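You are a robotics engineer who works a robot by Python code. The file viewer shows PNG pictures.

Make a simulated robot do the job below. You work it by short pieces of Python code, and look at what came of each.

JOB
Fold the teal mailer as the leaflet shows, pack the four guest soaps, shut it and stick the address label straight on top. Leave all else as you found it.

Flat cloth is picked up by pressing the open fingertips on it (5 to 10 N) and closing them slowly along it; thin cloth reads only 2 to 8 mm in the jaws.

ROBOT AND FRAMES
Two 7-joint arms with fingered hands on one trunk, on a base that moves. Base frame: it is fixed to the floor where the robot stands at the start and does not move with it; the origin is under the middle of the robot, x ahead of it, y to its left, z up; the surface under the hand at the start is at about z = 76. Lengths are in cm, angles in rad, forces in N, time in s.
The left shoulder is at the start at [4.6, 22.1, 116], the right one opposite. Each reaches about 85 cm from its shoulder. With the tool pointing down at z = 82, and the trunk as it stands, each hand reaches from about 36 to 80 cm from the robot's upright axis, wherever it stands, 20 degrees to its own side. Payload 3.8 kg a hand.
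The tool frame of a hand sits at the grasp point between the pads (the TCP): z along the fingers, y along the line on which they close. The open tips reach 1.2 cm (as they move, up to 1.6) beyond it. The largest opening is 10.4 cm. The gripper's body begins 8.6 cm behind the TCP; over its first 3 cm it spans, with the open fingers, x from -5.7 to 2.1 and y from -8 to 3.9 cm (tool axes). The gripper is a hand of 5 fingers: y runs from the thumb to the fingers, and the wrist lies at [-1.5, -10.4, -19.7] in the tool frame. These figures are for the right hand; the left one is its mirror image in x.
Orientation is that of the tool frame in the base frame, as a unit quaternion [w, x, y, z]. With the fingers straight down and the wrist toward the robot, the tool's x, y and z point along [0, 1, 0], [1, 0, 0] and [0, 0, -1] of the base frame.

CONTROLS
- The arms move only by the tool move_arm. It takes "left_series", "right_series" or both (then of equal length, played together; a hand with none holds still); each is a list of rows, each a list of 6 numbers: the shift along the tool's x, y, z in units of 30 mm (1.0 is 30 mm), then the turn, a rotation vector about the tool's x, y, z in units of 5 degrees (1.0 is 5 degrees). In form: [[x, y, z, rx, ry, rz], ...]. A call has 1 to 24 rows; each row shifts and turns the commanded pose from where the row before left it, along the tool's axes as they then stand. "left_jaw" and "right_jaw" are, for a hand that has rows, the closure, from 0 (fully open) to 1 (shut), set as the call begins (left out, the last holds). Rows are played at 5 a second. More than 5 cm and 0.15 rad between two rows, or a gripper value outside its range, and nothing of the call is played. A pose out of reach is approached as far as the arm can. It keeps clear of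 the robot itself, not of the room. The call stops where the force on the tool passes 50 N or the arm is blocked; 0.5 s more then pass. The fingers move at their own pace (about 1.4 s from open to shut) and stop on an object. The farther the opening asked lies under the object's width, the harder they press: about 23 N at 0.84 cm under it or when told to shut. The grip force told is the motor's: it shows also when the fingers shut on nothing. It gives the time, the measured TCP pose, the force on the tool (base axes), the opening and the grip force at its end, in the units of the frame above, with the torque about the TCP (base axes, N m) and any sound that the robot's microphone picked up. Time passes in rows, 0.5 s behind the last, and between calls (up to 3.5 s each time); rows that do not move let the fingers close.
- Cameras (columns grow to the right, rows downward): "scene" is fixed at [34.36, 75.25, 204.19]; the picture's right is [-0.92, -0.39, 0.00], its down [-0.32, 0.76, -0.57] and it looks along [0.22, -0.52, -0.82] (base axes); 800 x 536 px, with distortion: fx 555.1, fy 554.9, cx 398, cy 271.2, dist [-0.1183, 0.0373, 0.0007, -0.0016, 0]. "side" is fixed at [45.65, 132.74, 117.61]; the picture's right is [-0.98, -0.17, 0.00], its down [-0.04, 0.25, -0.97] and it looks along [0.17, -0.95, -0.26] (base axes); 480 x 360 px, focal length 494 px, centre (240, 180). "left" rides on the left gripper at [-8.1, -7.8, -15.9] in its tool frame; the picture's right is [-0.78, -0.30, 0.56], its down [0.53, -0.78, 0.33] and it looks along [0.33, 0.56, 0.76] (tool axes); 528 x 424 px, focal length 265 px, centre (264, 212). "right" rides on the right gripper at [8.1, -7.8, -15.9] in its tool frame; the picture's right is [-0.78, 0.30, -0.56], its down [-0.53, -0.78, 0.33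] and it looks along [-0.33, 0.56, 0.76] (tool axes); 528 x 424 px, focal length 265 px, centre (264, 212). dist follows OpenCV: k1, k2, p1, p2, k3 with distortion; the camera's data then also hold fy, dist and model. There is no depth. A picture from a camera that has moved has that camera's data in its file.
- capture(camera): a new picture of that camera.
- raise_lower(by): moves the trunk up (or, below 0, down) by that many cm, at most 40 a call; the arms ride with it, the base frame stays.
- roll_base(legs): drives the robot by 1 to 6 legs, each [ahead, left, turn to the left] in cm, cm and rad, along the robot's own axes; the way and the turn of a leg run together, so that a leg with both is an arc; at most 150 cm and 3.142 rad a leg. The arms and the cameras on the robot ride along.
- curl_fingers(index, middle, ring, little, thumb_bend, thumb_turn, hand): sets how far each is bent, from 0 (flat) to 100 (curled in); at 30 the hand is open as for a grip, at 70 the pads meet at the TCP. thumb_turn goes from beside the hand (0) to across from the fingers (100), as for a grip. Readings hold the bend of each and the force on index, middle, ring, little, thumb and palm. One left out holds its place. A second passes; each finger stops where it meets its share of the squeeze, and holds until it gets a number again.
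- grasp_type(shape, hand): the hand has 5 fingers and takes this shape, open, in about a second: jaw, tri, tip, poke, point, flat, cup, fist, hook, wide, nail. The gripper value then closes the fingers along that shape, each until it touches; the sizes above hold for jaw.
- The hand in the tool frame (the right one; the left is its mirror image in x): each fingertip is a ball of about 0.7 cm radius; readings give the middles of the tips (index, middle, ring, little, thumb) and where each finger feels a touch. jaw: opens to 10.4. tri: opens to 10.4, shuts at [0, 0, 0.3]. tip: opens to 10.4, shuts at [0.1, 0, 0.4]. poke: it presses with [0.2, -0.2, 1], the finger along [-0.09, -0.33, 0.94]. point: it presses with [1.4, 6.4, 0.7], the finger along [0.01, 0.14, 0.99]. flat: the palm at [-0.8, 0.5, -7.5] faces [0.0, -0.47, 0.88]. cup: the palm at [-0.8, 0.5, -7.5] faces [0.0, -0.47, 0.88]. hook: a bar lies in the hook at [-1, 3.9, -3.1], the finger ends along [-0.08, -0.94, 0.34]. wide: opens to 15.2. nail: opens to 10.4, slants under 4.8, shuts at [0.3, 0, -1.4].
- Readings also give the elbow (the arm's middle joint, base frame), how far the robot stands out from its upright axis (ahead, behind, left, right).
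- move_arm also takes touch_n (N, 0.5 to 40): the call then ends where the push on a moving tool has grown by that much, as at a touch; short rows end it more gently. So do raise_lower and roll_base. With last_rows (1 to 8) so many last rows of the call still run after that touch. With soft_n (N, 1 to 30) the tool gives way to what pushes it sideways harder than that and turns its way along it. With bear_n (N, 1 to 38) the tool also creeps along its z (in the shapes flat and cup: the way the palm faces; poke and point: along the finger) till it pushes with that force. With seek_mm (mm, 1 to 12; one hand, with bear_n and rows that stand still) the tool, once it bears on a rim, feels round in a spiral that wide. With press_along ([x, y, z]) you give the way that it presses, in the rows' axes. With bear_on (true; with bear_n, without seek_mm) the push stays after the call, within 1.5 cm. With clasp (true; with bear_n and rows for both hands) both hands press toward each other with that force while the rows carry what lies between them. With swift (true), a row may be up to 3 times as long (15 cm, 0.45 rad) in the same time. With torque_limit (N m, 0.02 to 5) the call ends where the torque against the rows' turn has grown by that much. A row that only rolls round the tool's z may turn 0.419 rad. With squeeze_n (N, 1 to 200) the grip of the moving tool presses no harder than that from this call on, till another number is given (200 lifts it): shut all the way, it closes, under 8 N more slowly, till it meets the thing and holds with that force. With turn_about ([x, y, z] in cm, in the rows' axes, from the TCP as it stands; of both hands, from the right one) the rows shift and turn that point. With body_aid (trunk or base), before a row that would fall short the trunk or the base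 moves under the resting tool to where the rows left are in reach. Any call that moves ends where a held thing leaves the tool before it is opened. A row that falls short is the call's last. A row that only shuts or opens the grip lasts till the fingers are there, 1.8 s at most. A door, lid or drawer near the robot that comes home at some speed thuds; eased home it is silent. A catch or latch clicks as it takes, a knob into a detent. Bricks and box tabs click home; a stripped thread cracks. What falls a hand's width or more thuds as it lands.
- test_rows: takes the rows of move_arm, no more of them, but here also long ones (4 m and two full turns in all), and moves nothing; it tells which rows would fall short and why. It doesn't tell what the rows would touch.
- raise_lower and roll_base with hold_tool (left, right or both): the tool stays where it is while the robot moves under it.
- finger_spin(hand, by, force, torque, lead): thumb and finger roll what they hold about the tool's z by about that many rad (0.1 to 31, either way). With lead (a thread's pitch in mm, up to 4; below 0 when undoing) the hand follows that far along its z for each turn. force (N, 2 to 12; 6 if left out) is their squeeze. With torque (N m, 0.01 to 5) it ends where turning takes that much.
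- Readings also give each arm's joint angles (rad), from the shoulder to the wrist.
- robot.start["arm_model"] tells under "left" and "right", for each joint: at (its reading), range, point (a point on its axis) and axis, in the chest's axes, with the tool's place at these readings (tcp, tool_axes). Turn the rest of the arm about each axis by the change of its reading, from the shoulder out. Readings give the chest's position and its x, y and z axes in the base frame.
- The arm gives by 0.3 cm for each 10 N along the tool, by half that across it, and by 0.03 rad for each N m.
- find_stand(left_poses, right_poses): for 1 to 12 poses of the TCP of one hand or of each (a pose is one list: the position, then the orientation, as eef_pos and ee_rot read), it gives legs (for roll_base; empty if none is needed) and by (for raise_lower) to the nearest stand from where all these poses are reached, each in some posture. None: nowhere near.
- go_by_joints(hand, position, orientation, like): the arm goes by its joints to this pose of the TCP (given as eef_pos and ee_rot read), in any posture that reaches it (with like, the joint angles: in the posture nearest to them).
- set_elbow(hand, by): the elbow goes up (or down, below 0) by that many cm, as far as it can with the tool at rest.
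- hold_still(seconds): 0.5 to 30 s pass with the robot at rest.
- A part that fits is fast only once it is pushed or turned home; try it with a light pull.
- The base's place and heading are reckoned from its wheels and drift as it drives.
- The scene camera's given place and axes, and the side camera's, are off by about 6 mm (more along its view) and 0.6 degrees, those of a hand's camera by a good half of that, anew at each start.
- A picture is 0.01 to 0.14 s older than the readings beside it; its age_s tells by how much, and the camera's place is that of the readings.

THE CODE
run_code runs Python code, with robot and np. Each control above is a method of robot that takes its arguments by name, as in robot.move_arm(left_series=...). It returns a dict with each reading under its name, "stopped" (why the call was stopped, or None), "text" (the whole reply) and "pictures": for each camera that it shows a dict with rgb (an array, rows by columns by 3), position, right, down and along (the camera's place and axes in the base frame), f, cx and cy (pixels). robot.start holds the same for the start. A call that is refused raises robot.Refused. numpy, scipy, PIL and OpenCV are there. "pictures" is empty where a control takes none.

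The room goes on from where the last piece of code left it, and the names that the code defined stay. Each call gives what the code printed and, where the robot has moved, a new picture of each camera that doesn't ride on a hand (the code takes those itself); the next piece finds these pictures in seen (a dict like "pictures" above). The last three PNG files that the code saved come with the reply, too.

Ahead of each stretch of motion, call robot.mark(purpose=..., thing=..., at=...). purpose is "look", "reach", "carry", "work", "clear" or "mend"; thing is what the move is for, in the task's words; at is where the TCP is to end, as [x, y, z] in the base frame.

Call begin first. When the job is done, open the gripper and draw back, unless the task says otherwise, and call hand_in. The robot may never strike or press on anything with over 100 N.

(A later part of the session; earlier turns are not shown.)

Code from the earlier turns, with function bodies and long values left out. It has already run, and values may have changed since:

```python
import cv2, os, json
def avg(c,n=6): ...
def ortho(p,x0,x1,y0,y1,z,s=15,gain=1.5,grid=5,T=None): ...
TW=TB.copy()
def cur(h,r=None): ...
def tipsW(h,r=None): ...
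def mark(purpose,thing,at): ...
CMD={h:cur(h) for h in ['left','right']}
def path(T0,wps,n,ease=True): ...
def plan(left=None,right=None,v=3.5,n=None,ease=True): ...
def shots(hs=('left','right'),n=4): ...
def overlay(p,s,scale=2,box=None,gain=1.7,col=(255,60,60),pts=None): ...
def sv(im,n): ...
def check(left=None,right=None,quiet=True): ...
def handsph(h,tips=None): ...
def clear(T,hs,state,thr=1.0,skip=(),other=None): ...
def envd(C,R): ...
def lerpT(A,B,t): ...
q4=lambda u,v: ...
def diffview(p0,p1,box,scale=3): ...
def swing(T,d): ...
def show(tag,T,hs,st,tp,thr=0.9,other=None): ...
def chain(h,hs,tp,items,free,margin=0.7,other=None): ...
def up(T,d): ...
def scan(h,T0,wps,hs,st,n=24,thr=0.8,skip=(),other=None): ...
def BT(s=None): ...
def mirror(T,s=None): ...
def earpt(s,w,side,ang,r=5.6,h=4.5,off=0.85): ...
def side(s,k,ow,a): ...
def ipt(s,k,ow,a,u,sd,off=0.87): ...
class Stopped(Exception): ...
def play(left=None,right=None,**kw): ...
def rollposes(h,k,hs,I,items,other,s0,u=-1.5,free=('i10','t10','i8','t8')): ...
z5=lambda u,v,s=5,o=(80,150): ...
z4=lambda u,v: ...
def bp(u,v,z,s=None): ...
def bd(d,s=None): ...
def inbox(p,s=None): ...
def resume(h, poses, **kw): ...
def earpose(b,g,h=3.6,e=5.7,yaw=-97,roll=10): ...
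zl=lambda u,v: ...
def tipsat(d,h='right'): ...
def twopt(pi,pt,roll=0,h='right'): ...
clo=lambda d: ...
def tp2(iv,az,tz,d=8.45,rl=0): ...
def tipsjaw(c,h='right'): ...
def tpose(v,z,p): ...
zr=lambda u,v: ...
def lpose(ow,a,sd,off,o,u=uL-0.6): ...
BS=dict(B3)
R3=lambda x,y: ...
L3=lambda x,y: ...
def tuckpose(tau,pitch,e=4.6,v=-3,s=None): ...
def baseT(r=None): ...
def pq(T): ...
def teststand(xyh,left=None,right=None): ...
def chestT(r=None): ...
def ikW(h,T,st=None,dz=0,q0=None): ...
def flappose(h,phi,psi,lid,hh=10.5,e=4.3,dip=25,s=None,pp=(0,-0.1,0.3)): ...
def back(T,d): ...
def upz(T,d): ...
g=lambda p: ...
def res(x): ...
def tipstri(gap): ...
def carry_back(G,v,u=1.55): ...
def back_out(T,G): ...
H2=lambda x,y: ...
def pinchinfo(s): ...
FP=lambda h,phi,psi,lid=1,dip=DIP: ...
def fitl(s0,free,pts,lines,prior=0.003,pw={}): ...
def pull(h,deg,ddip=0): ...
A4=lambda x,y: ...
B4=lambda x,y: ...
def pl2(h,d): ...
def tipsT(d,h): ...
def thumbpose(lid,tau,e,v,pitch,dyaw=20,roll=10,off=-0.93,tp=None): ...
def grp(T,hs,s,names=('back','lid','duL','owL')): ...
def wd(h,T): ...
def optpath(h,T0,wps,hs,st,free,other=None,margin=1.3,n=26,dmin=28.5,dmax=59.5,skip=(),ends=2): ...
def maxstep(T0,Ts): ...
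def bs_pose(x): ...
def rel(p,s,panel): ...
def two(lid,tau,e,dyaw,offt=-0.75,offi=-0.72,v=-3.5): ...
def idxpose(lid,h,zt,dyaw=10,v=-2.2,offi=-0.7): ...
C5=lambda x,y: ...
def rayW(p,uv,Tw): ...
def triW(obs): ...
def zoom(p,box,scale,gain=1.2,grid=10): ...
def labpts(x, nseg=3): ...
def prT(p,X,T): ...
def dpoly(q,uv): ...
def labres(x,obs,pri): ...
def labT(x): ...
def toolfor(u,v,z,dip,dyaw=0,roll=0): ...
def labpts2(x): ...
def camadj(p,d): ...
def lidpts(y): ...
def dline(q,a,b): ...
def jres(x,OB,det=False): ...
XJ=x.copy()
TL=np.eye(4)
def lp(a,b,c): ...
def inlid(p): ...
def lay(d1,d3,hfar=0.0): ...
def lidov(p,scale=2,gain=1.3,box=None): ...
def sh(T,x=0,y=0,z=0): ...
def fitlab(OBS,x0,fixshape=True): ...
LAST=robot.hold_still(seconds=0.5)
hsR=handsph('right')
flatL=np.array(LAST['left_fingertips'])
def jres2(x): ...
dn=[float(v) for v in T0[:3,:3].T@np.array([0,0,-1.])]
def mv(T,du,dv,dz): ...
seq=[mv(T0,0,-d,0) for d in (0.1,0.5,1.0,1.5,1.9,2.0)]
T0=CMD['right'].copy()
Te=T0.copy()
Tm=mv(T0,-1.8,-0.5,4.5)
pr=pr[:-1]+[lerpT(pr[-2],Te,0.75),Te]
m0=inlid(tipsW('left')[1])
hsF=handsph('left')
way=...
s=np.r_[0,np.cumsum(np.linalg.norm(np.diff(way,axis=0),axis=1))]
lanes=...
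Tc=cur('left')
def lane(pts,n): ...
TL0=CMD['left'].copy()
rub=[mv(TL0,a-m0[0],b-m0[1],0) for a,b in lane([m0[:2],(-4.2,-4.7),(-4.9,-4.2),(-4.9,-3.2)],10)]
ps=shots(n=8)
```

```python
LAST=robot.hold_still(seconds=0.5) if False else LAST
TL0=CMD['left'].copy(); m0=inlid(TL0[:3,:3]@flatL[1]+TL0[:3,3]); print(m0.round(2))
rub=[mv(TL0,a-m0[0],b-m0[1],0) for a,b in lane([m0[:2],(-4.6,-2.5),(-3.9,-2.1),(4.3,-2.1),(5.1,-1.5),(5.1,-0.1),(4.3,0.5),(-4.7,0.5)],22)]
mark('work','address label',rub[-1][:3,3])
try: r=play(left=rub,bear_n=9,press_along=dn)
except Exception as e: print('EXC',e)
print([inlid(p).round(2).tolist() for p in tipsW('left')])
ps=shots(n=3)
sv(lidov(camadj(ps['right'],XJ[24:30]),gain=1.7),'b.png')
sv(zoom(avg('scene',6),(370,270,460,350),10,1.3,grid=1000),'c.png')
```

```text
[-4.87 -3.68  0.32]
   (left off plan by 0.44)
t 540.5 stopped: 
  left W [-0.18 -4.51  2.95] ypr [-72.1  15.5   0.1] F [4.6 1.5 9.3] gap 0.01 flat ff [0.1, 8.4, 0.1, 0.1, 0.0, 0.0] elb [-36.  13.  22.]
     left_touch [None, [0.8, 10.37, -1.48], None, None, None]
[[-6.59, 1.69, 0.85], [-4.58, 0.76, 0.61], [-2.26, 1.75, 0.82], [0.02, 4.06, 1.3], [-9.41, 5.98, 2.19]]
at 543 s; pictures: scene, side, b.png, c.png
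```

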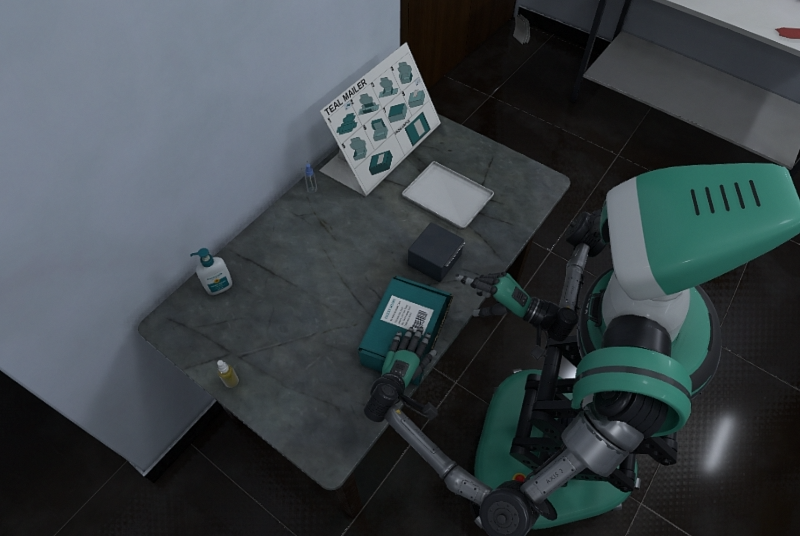

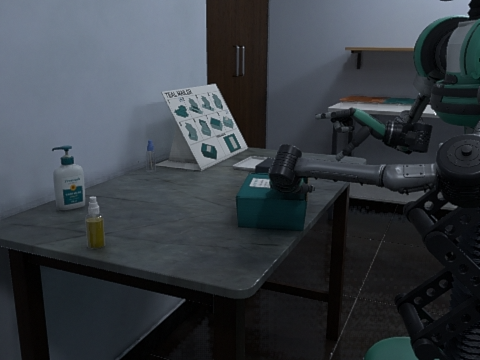

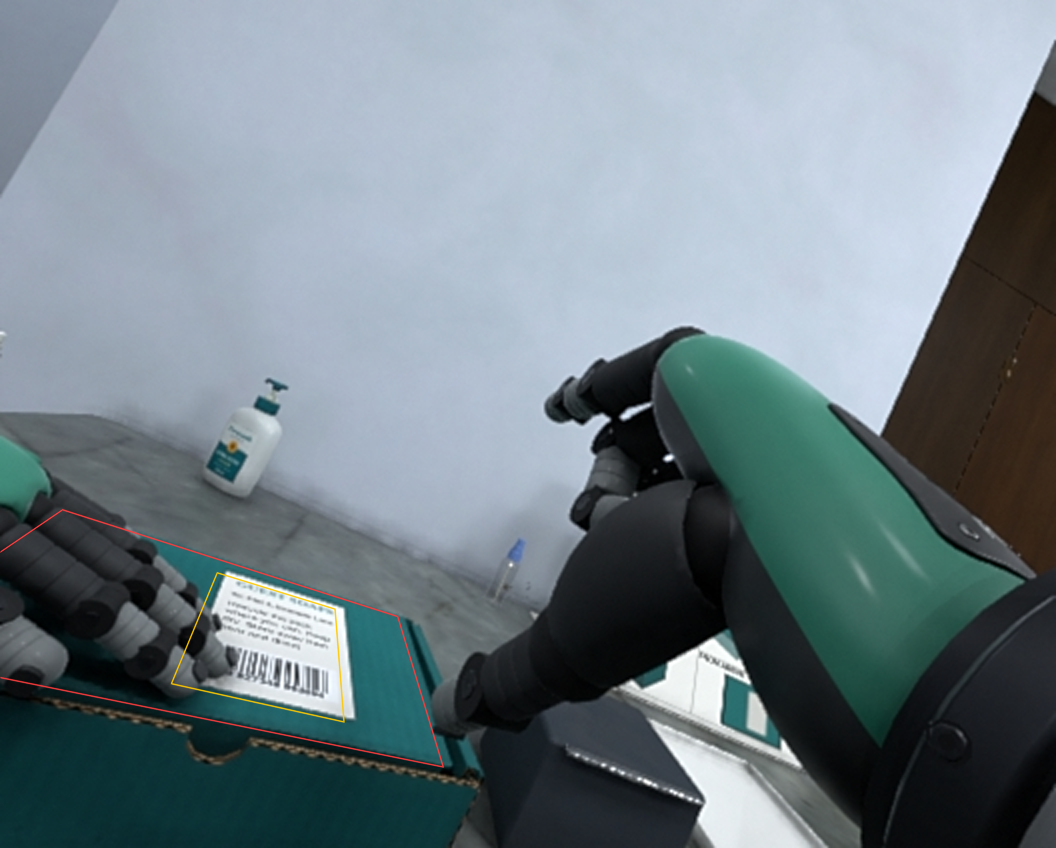

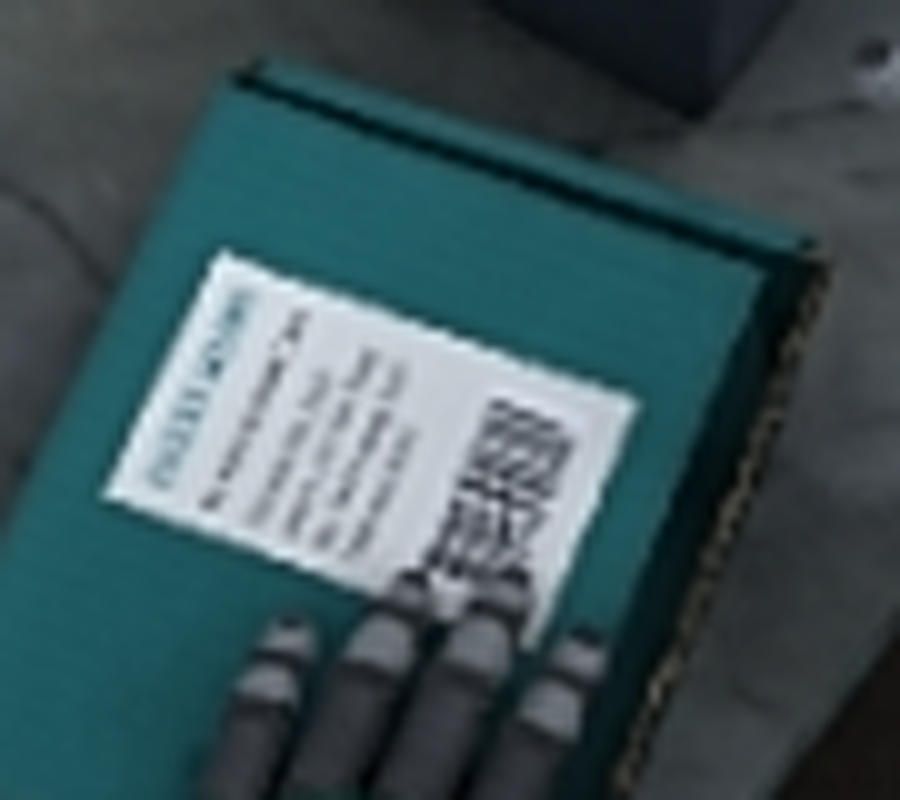

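```python
T0=CMD['left'].copy(); print(inlid(T0[:3,3]).round(1))
Te=T0.copy(); Te[:3,3]=lp(-1.0,13,12.5)
pl=plan(left=[mv(T0,0.2,0.1,3.5),Te],n=9)
mark('clear','teal mailer',Te[:3,3])
r=play(**pl)
ps=shots(n=8); L_,R_=ps['left'],ps['right']; sc=avg('scene',10); sd=avg('side',10)
sv(overlay(L_,None,2,gain=1.4),'a.png'); sv(overlay(R_,None,3,box=(0,220,330,424),gain=1.7),'b.png')
sv(ortho(camadj(L_,XJ[18:24]),-11,10,-14,14,0,s=36,T=TW@TL,grid=5),'c.png')
```

```text
[-5.9 10.4 -4.2]
   (left off plan by 0.50)
t 545.3 stopped: 
  left W [ 3.28 -1.12 19.37] ypr [-73.1  13.9  -0.2] F [-0.1  0.2  0.3] gap 0.01 flat ff [0.0, 0.0, 0.0, 0.0, 0.0, 0.1] elb [-31.  15.  28.]
at 550 s; pictures: scene, side, a.png, b.png, c.png
```

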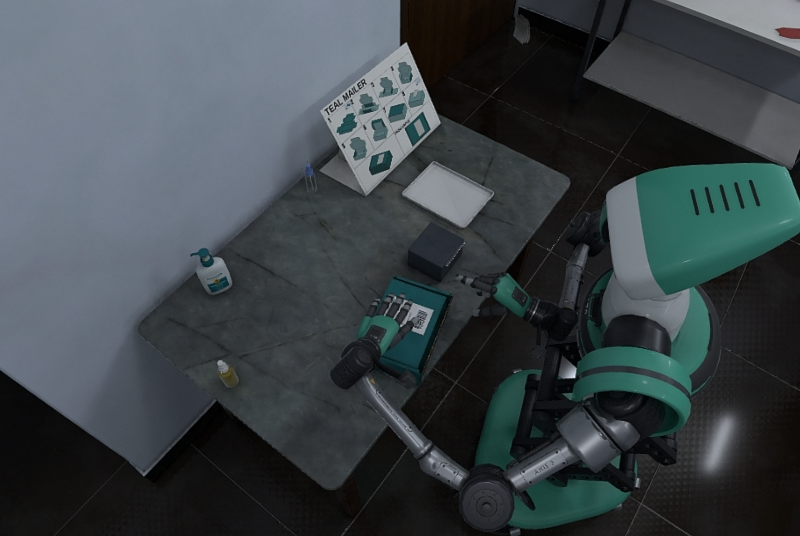

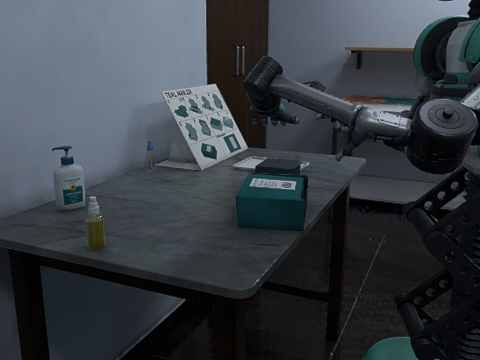

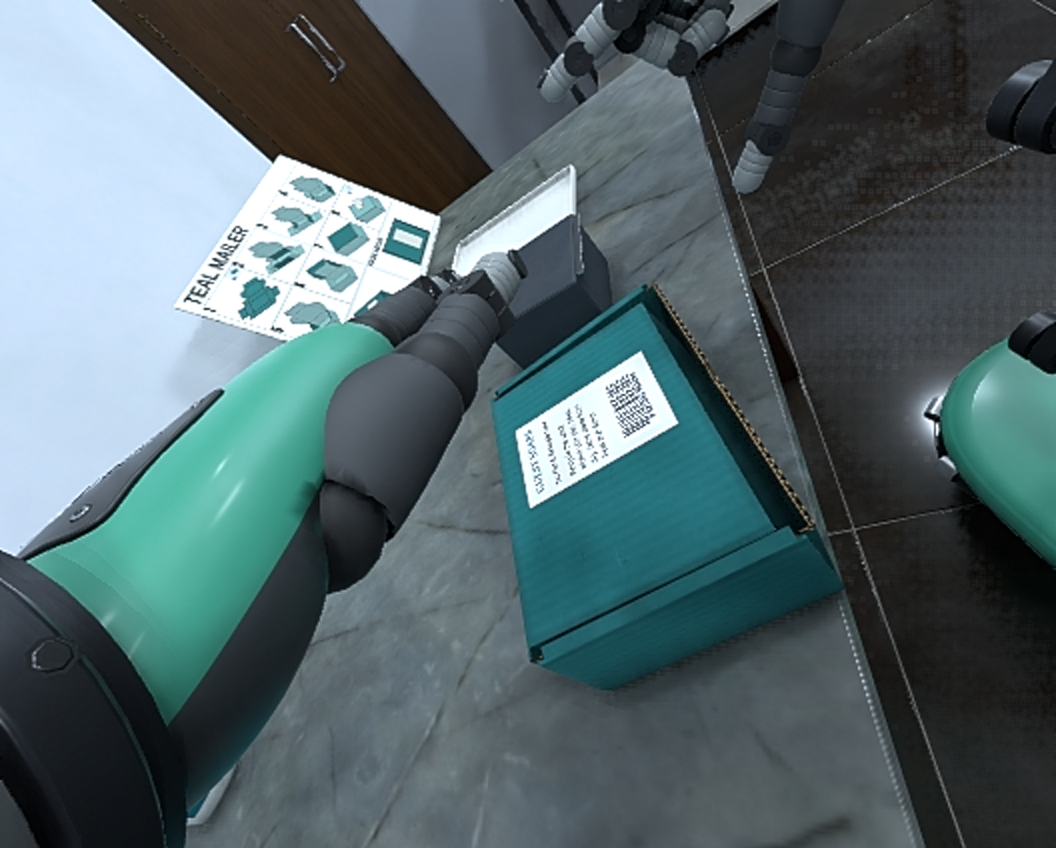

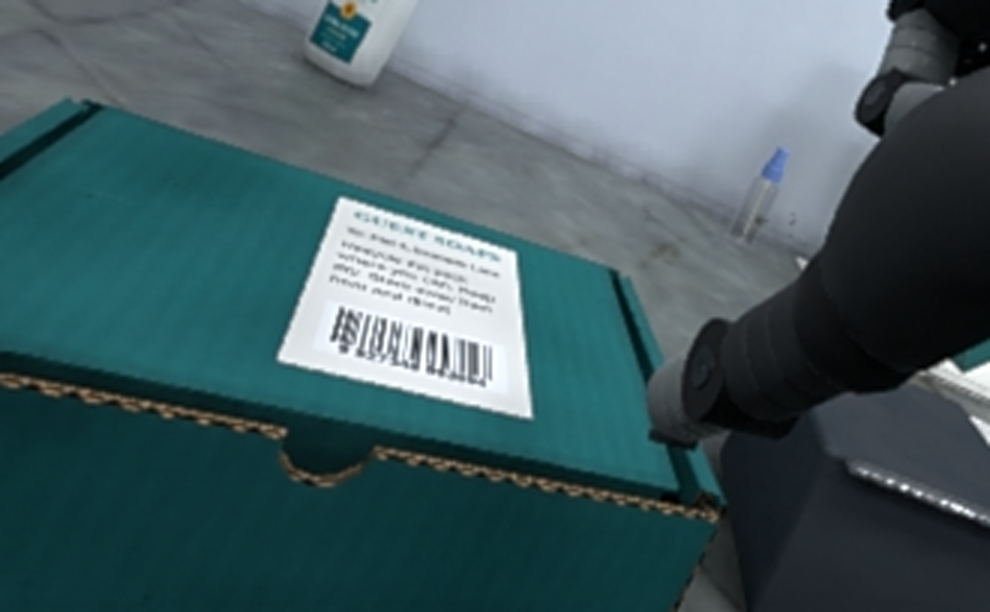

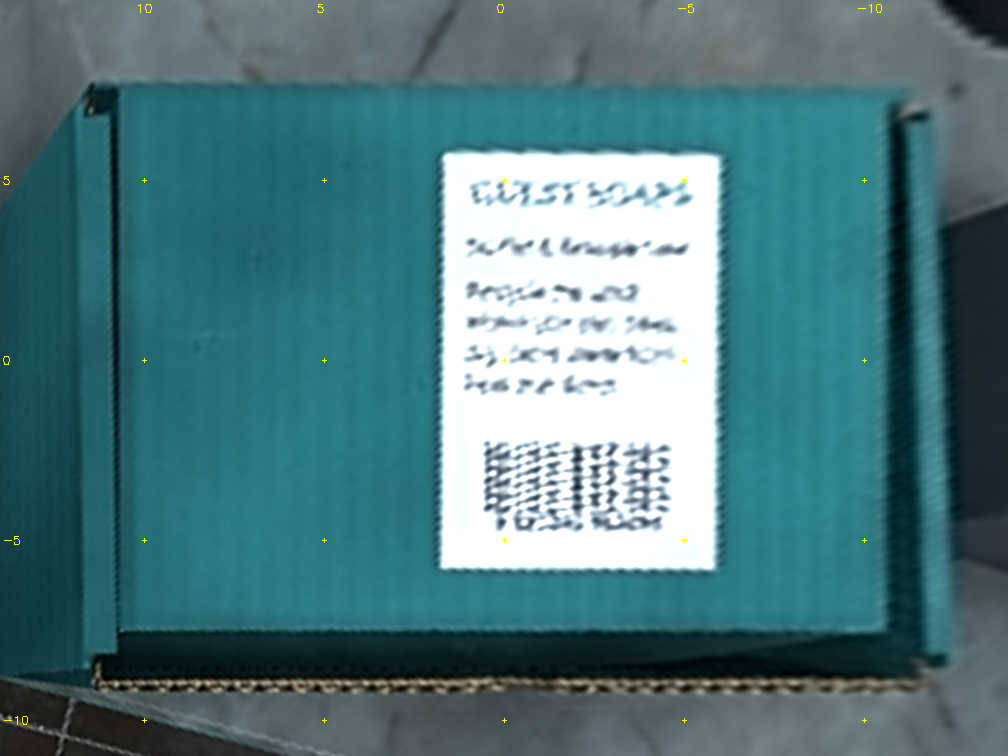

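```python
s0=robot.start['pictures']['scene']['rgb'].astype(np.float32); s1_=sc['rgb'].astype(np.float32)
box=(130,30,590,500)
a=np.clip(s0[box[1]:box[3],box[0]:box[2]]*1.5,0,255).astype(np.uint8); b=np.clip(s1_[box[1]:box[3],box[0]:box[2]]*1.5,0,255).astype(np.uint8)
sv(cv2.resize(np.hstack([a,b]),None,fx=1.5,fy=1.5,interpolation=cv2.INTER_CUBIC),'a.png')
sv(zoom(sd,(215,150,335,240),8,1.8,grid=1000),'b.png')
# label angle against the lid, from the left camera's top view
im=ortho(camadj(L_,XJ[18:24]),-11,10,-14,14,0,s=36,T=TW@TL,grid=0,gain=1.0)
m=(im.min(2)>140).astype(np.uint8); m[:120]=0; m[600:]=0; m[:,:400]=0; m[:,760:]=0
c=max(cv2.findContours(m,cv2.RETR_EXTERNAL,cv2.CHAIN_APPROX_NONE)[0],key=cv2.contourArea); print(cv2.minAreaRect(c))
print(LAST['left_bend'],LAST['right_finger_gap'],LAST['left_ft_force'],LAST['right_ft_force'])
```

```text
((579.4520874023438, 360.97998046875), (273.193359375, 413.56402587890625), 0.3237014710903168)
[0.0, 0.0, 0.0, 0.0, 70.0, 0.0] 9.74 [0.0, 0.2, 0.3] [1.1, 0.1, -0.2]
at 550 s; pictures: a.png, b.png
```

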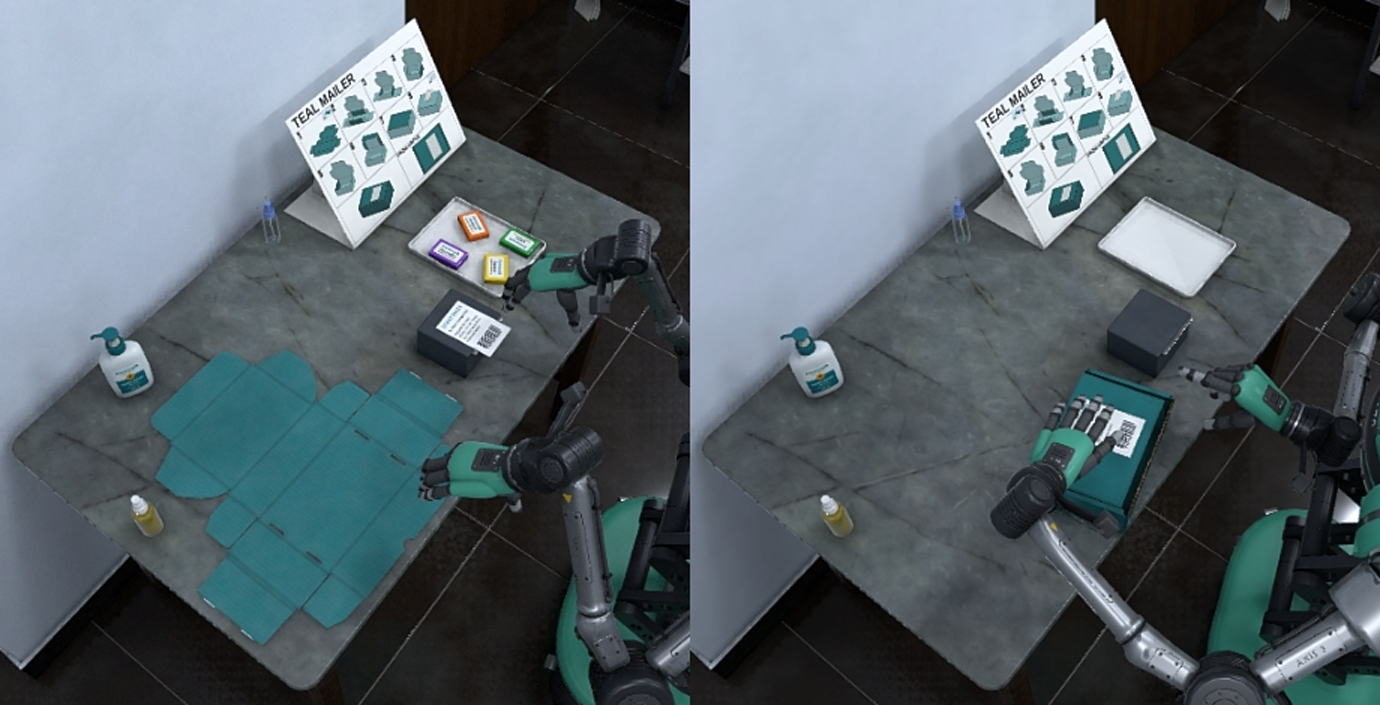

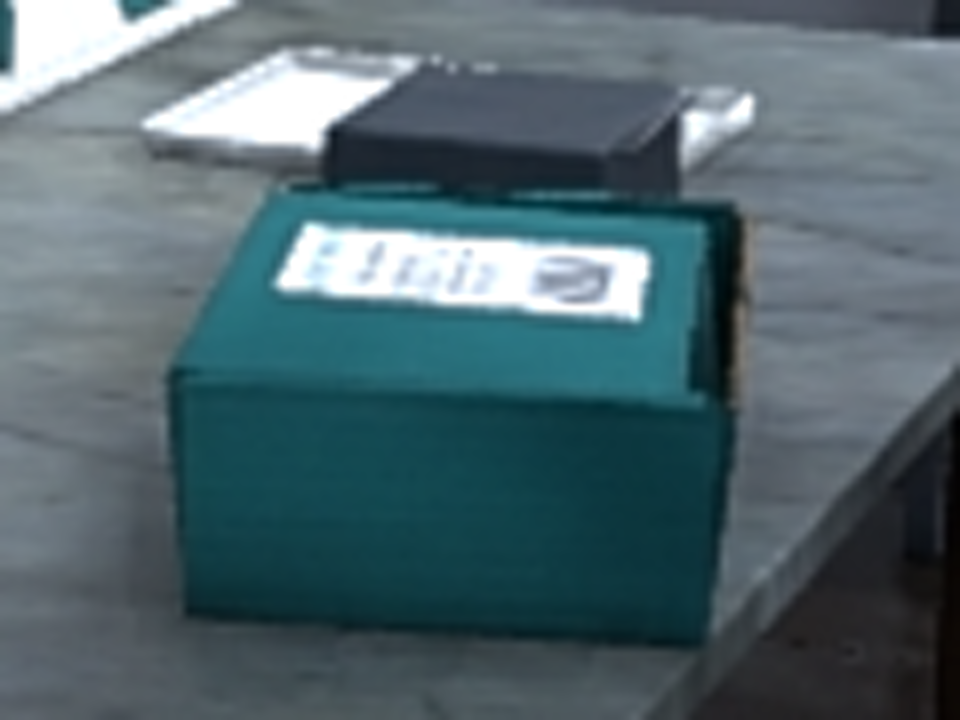

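Request:
hand_in()

```text
Handed in.
```

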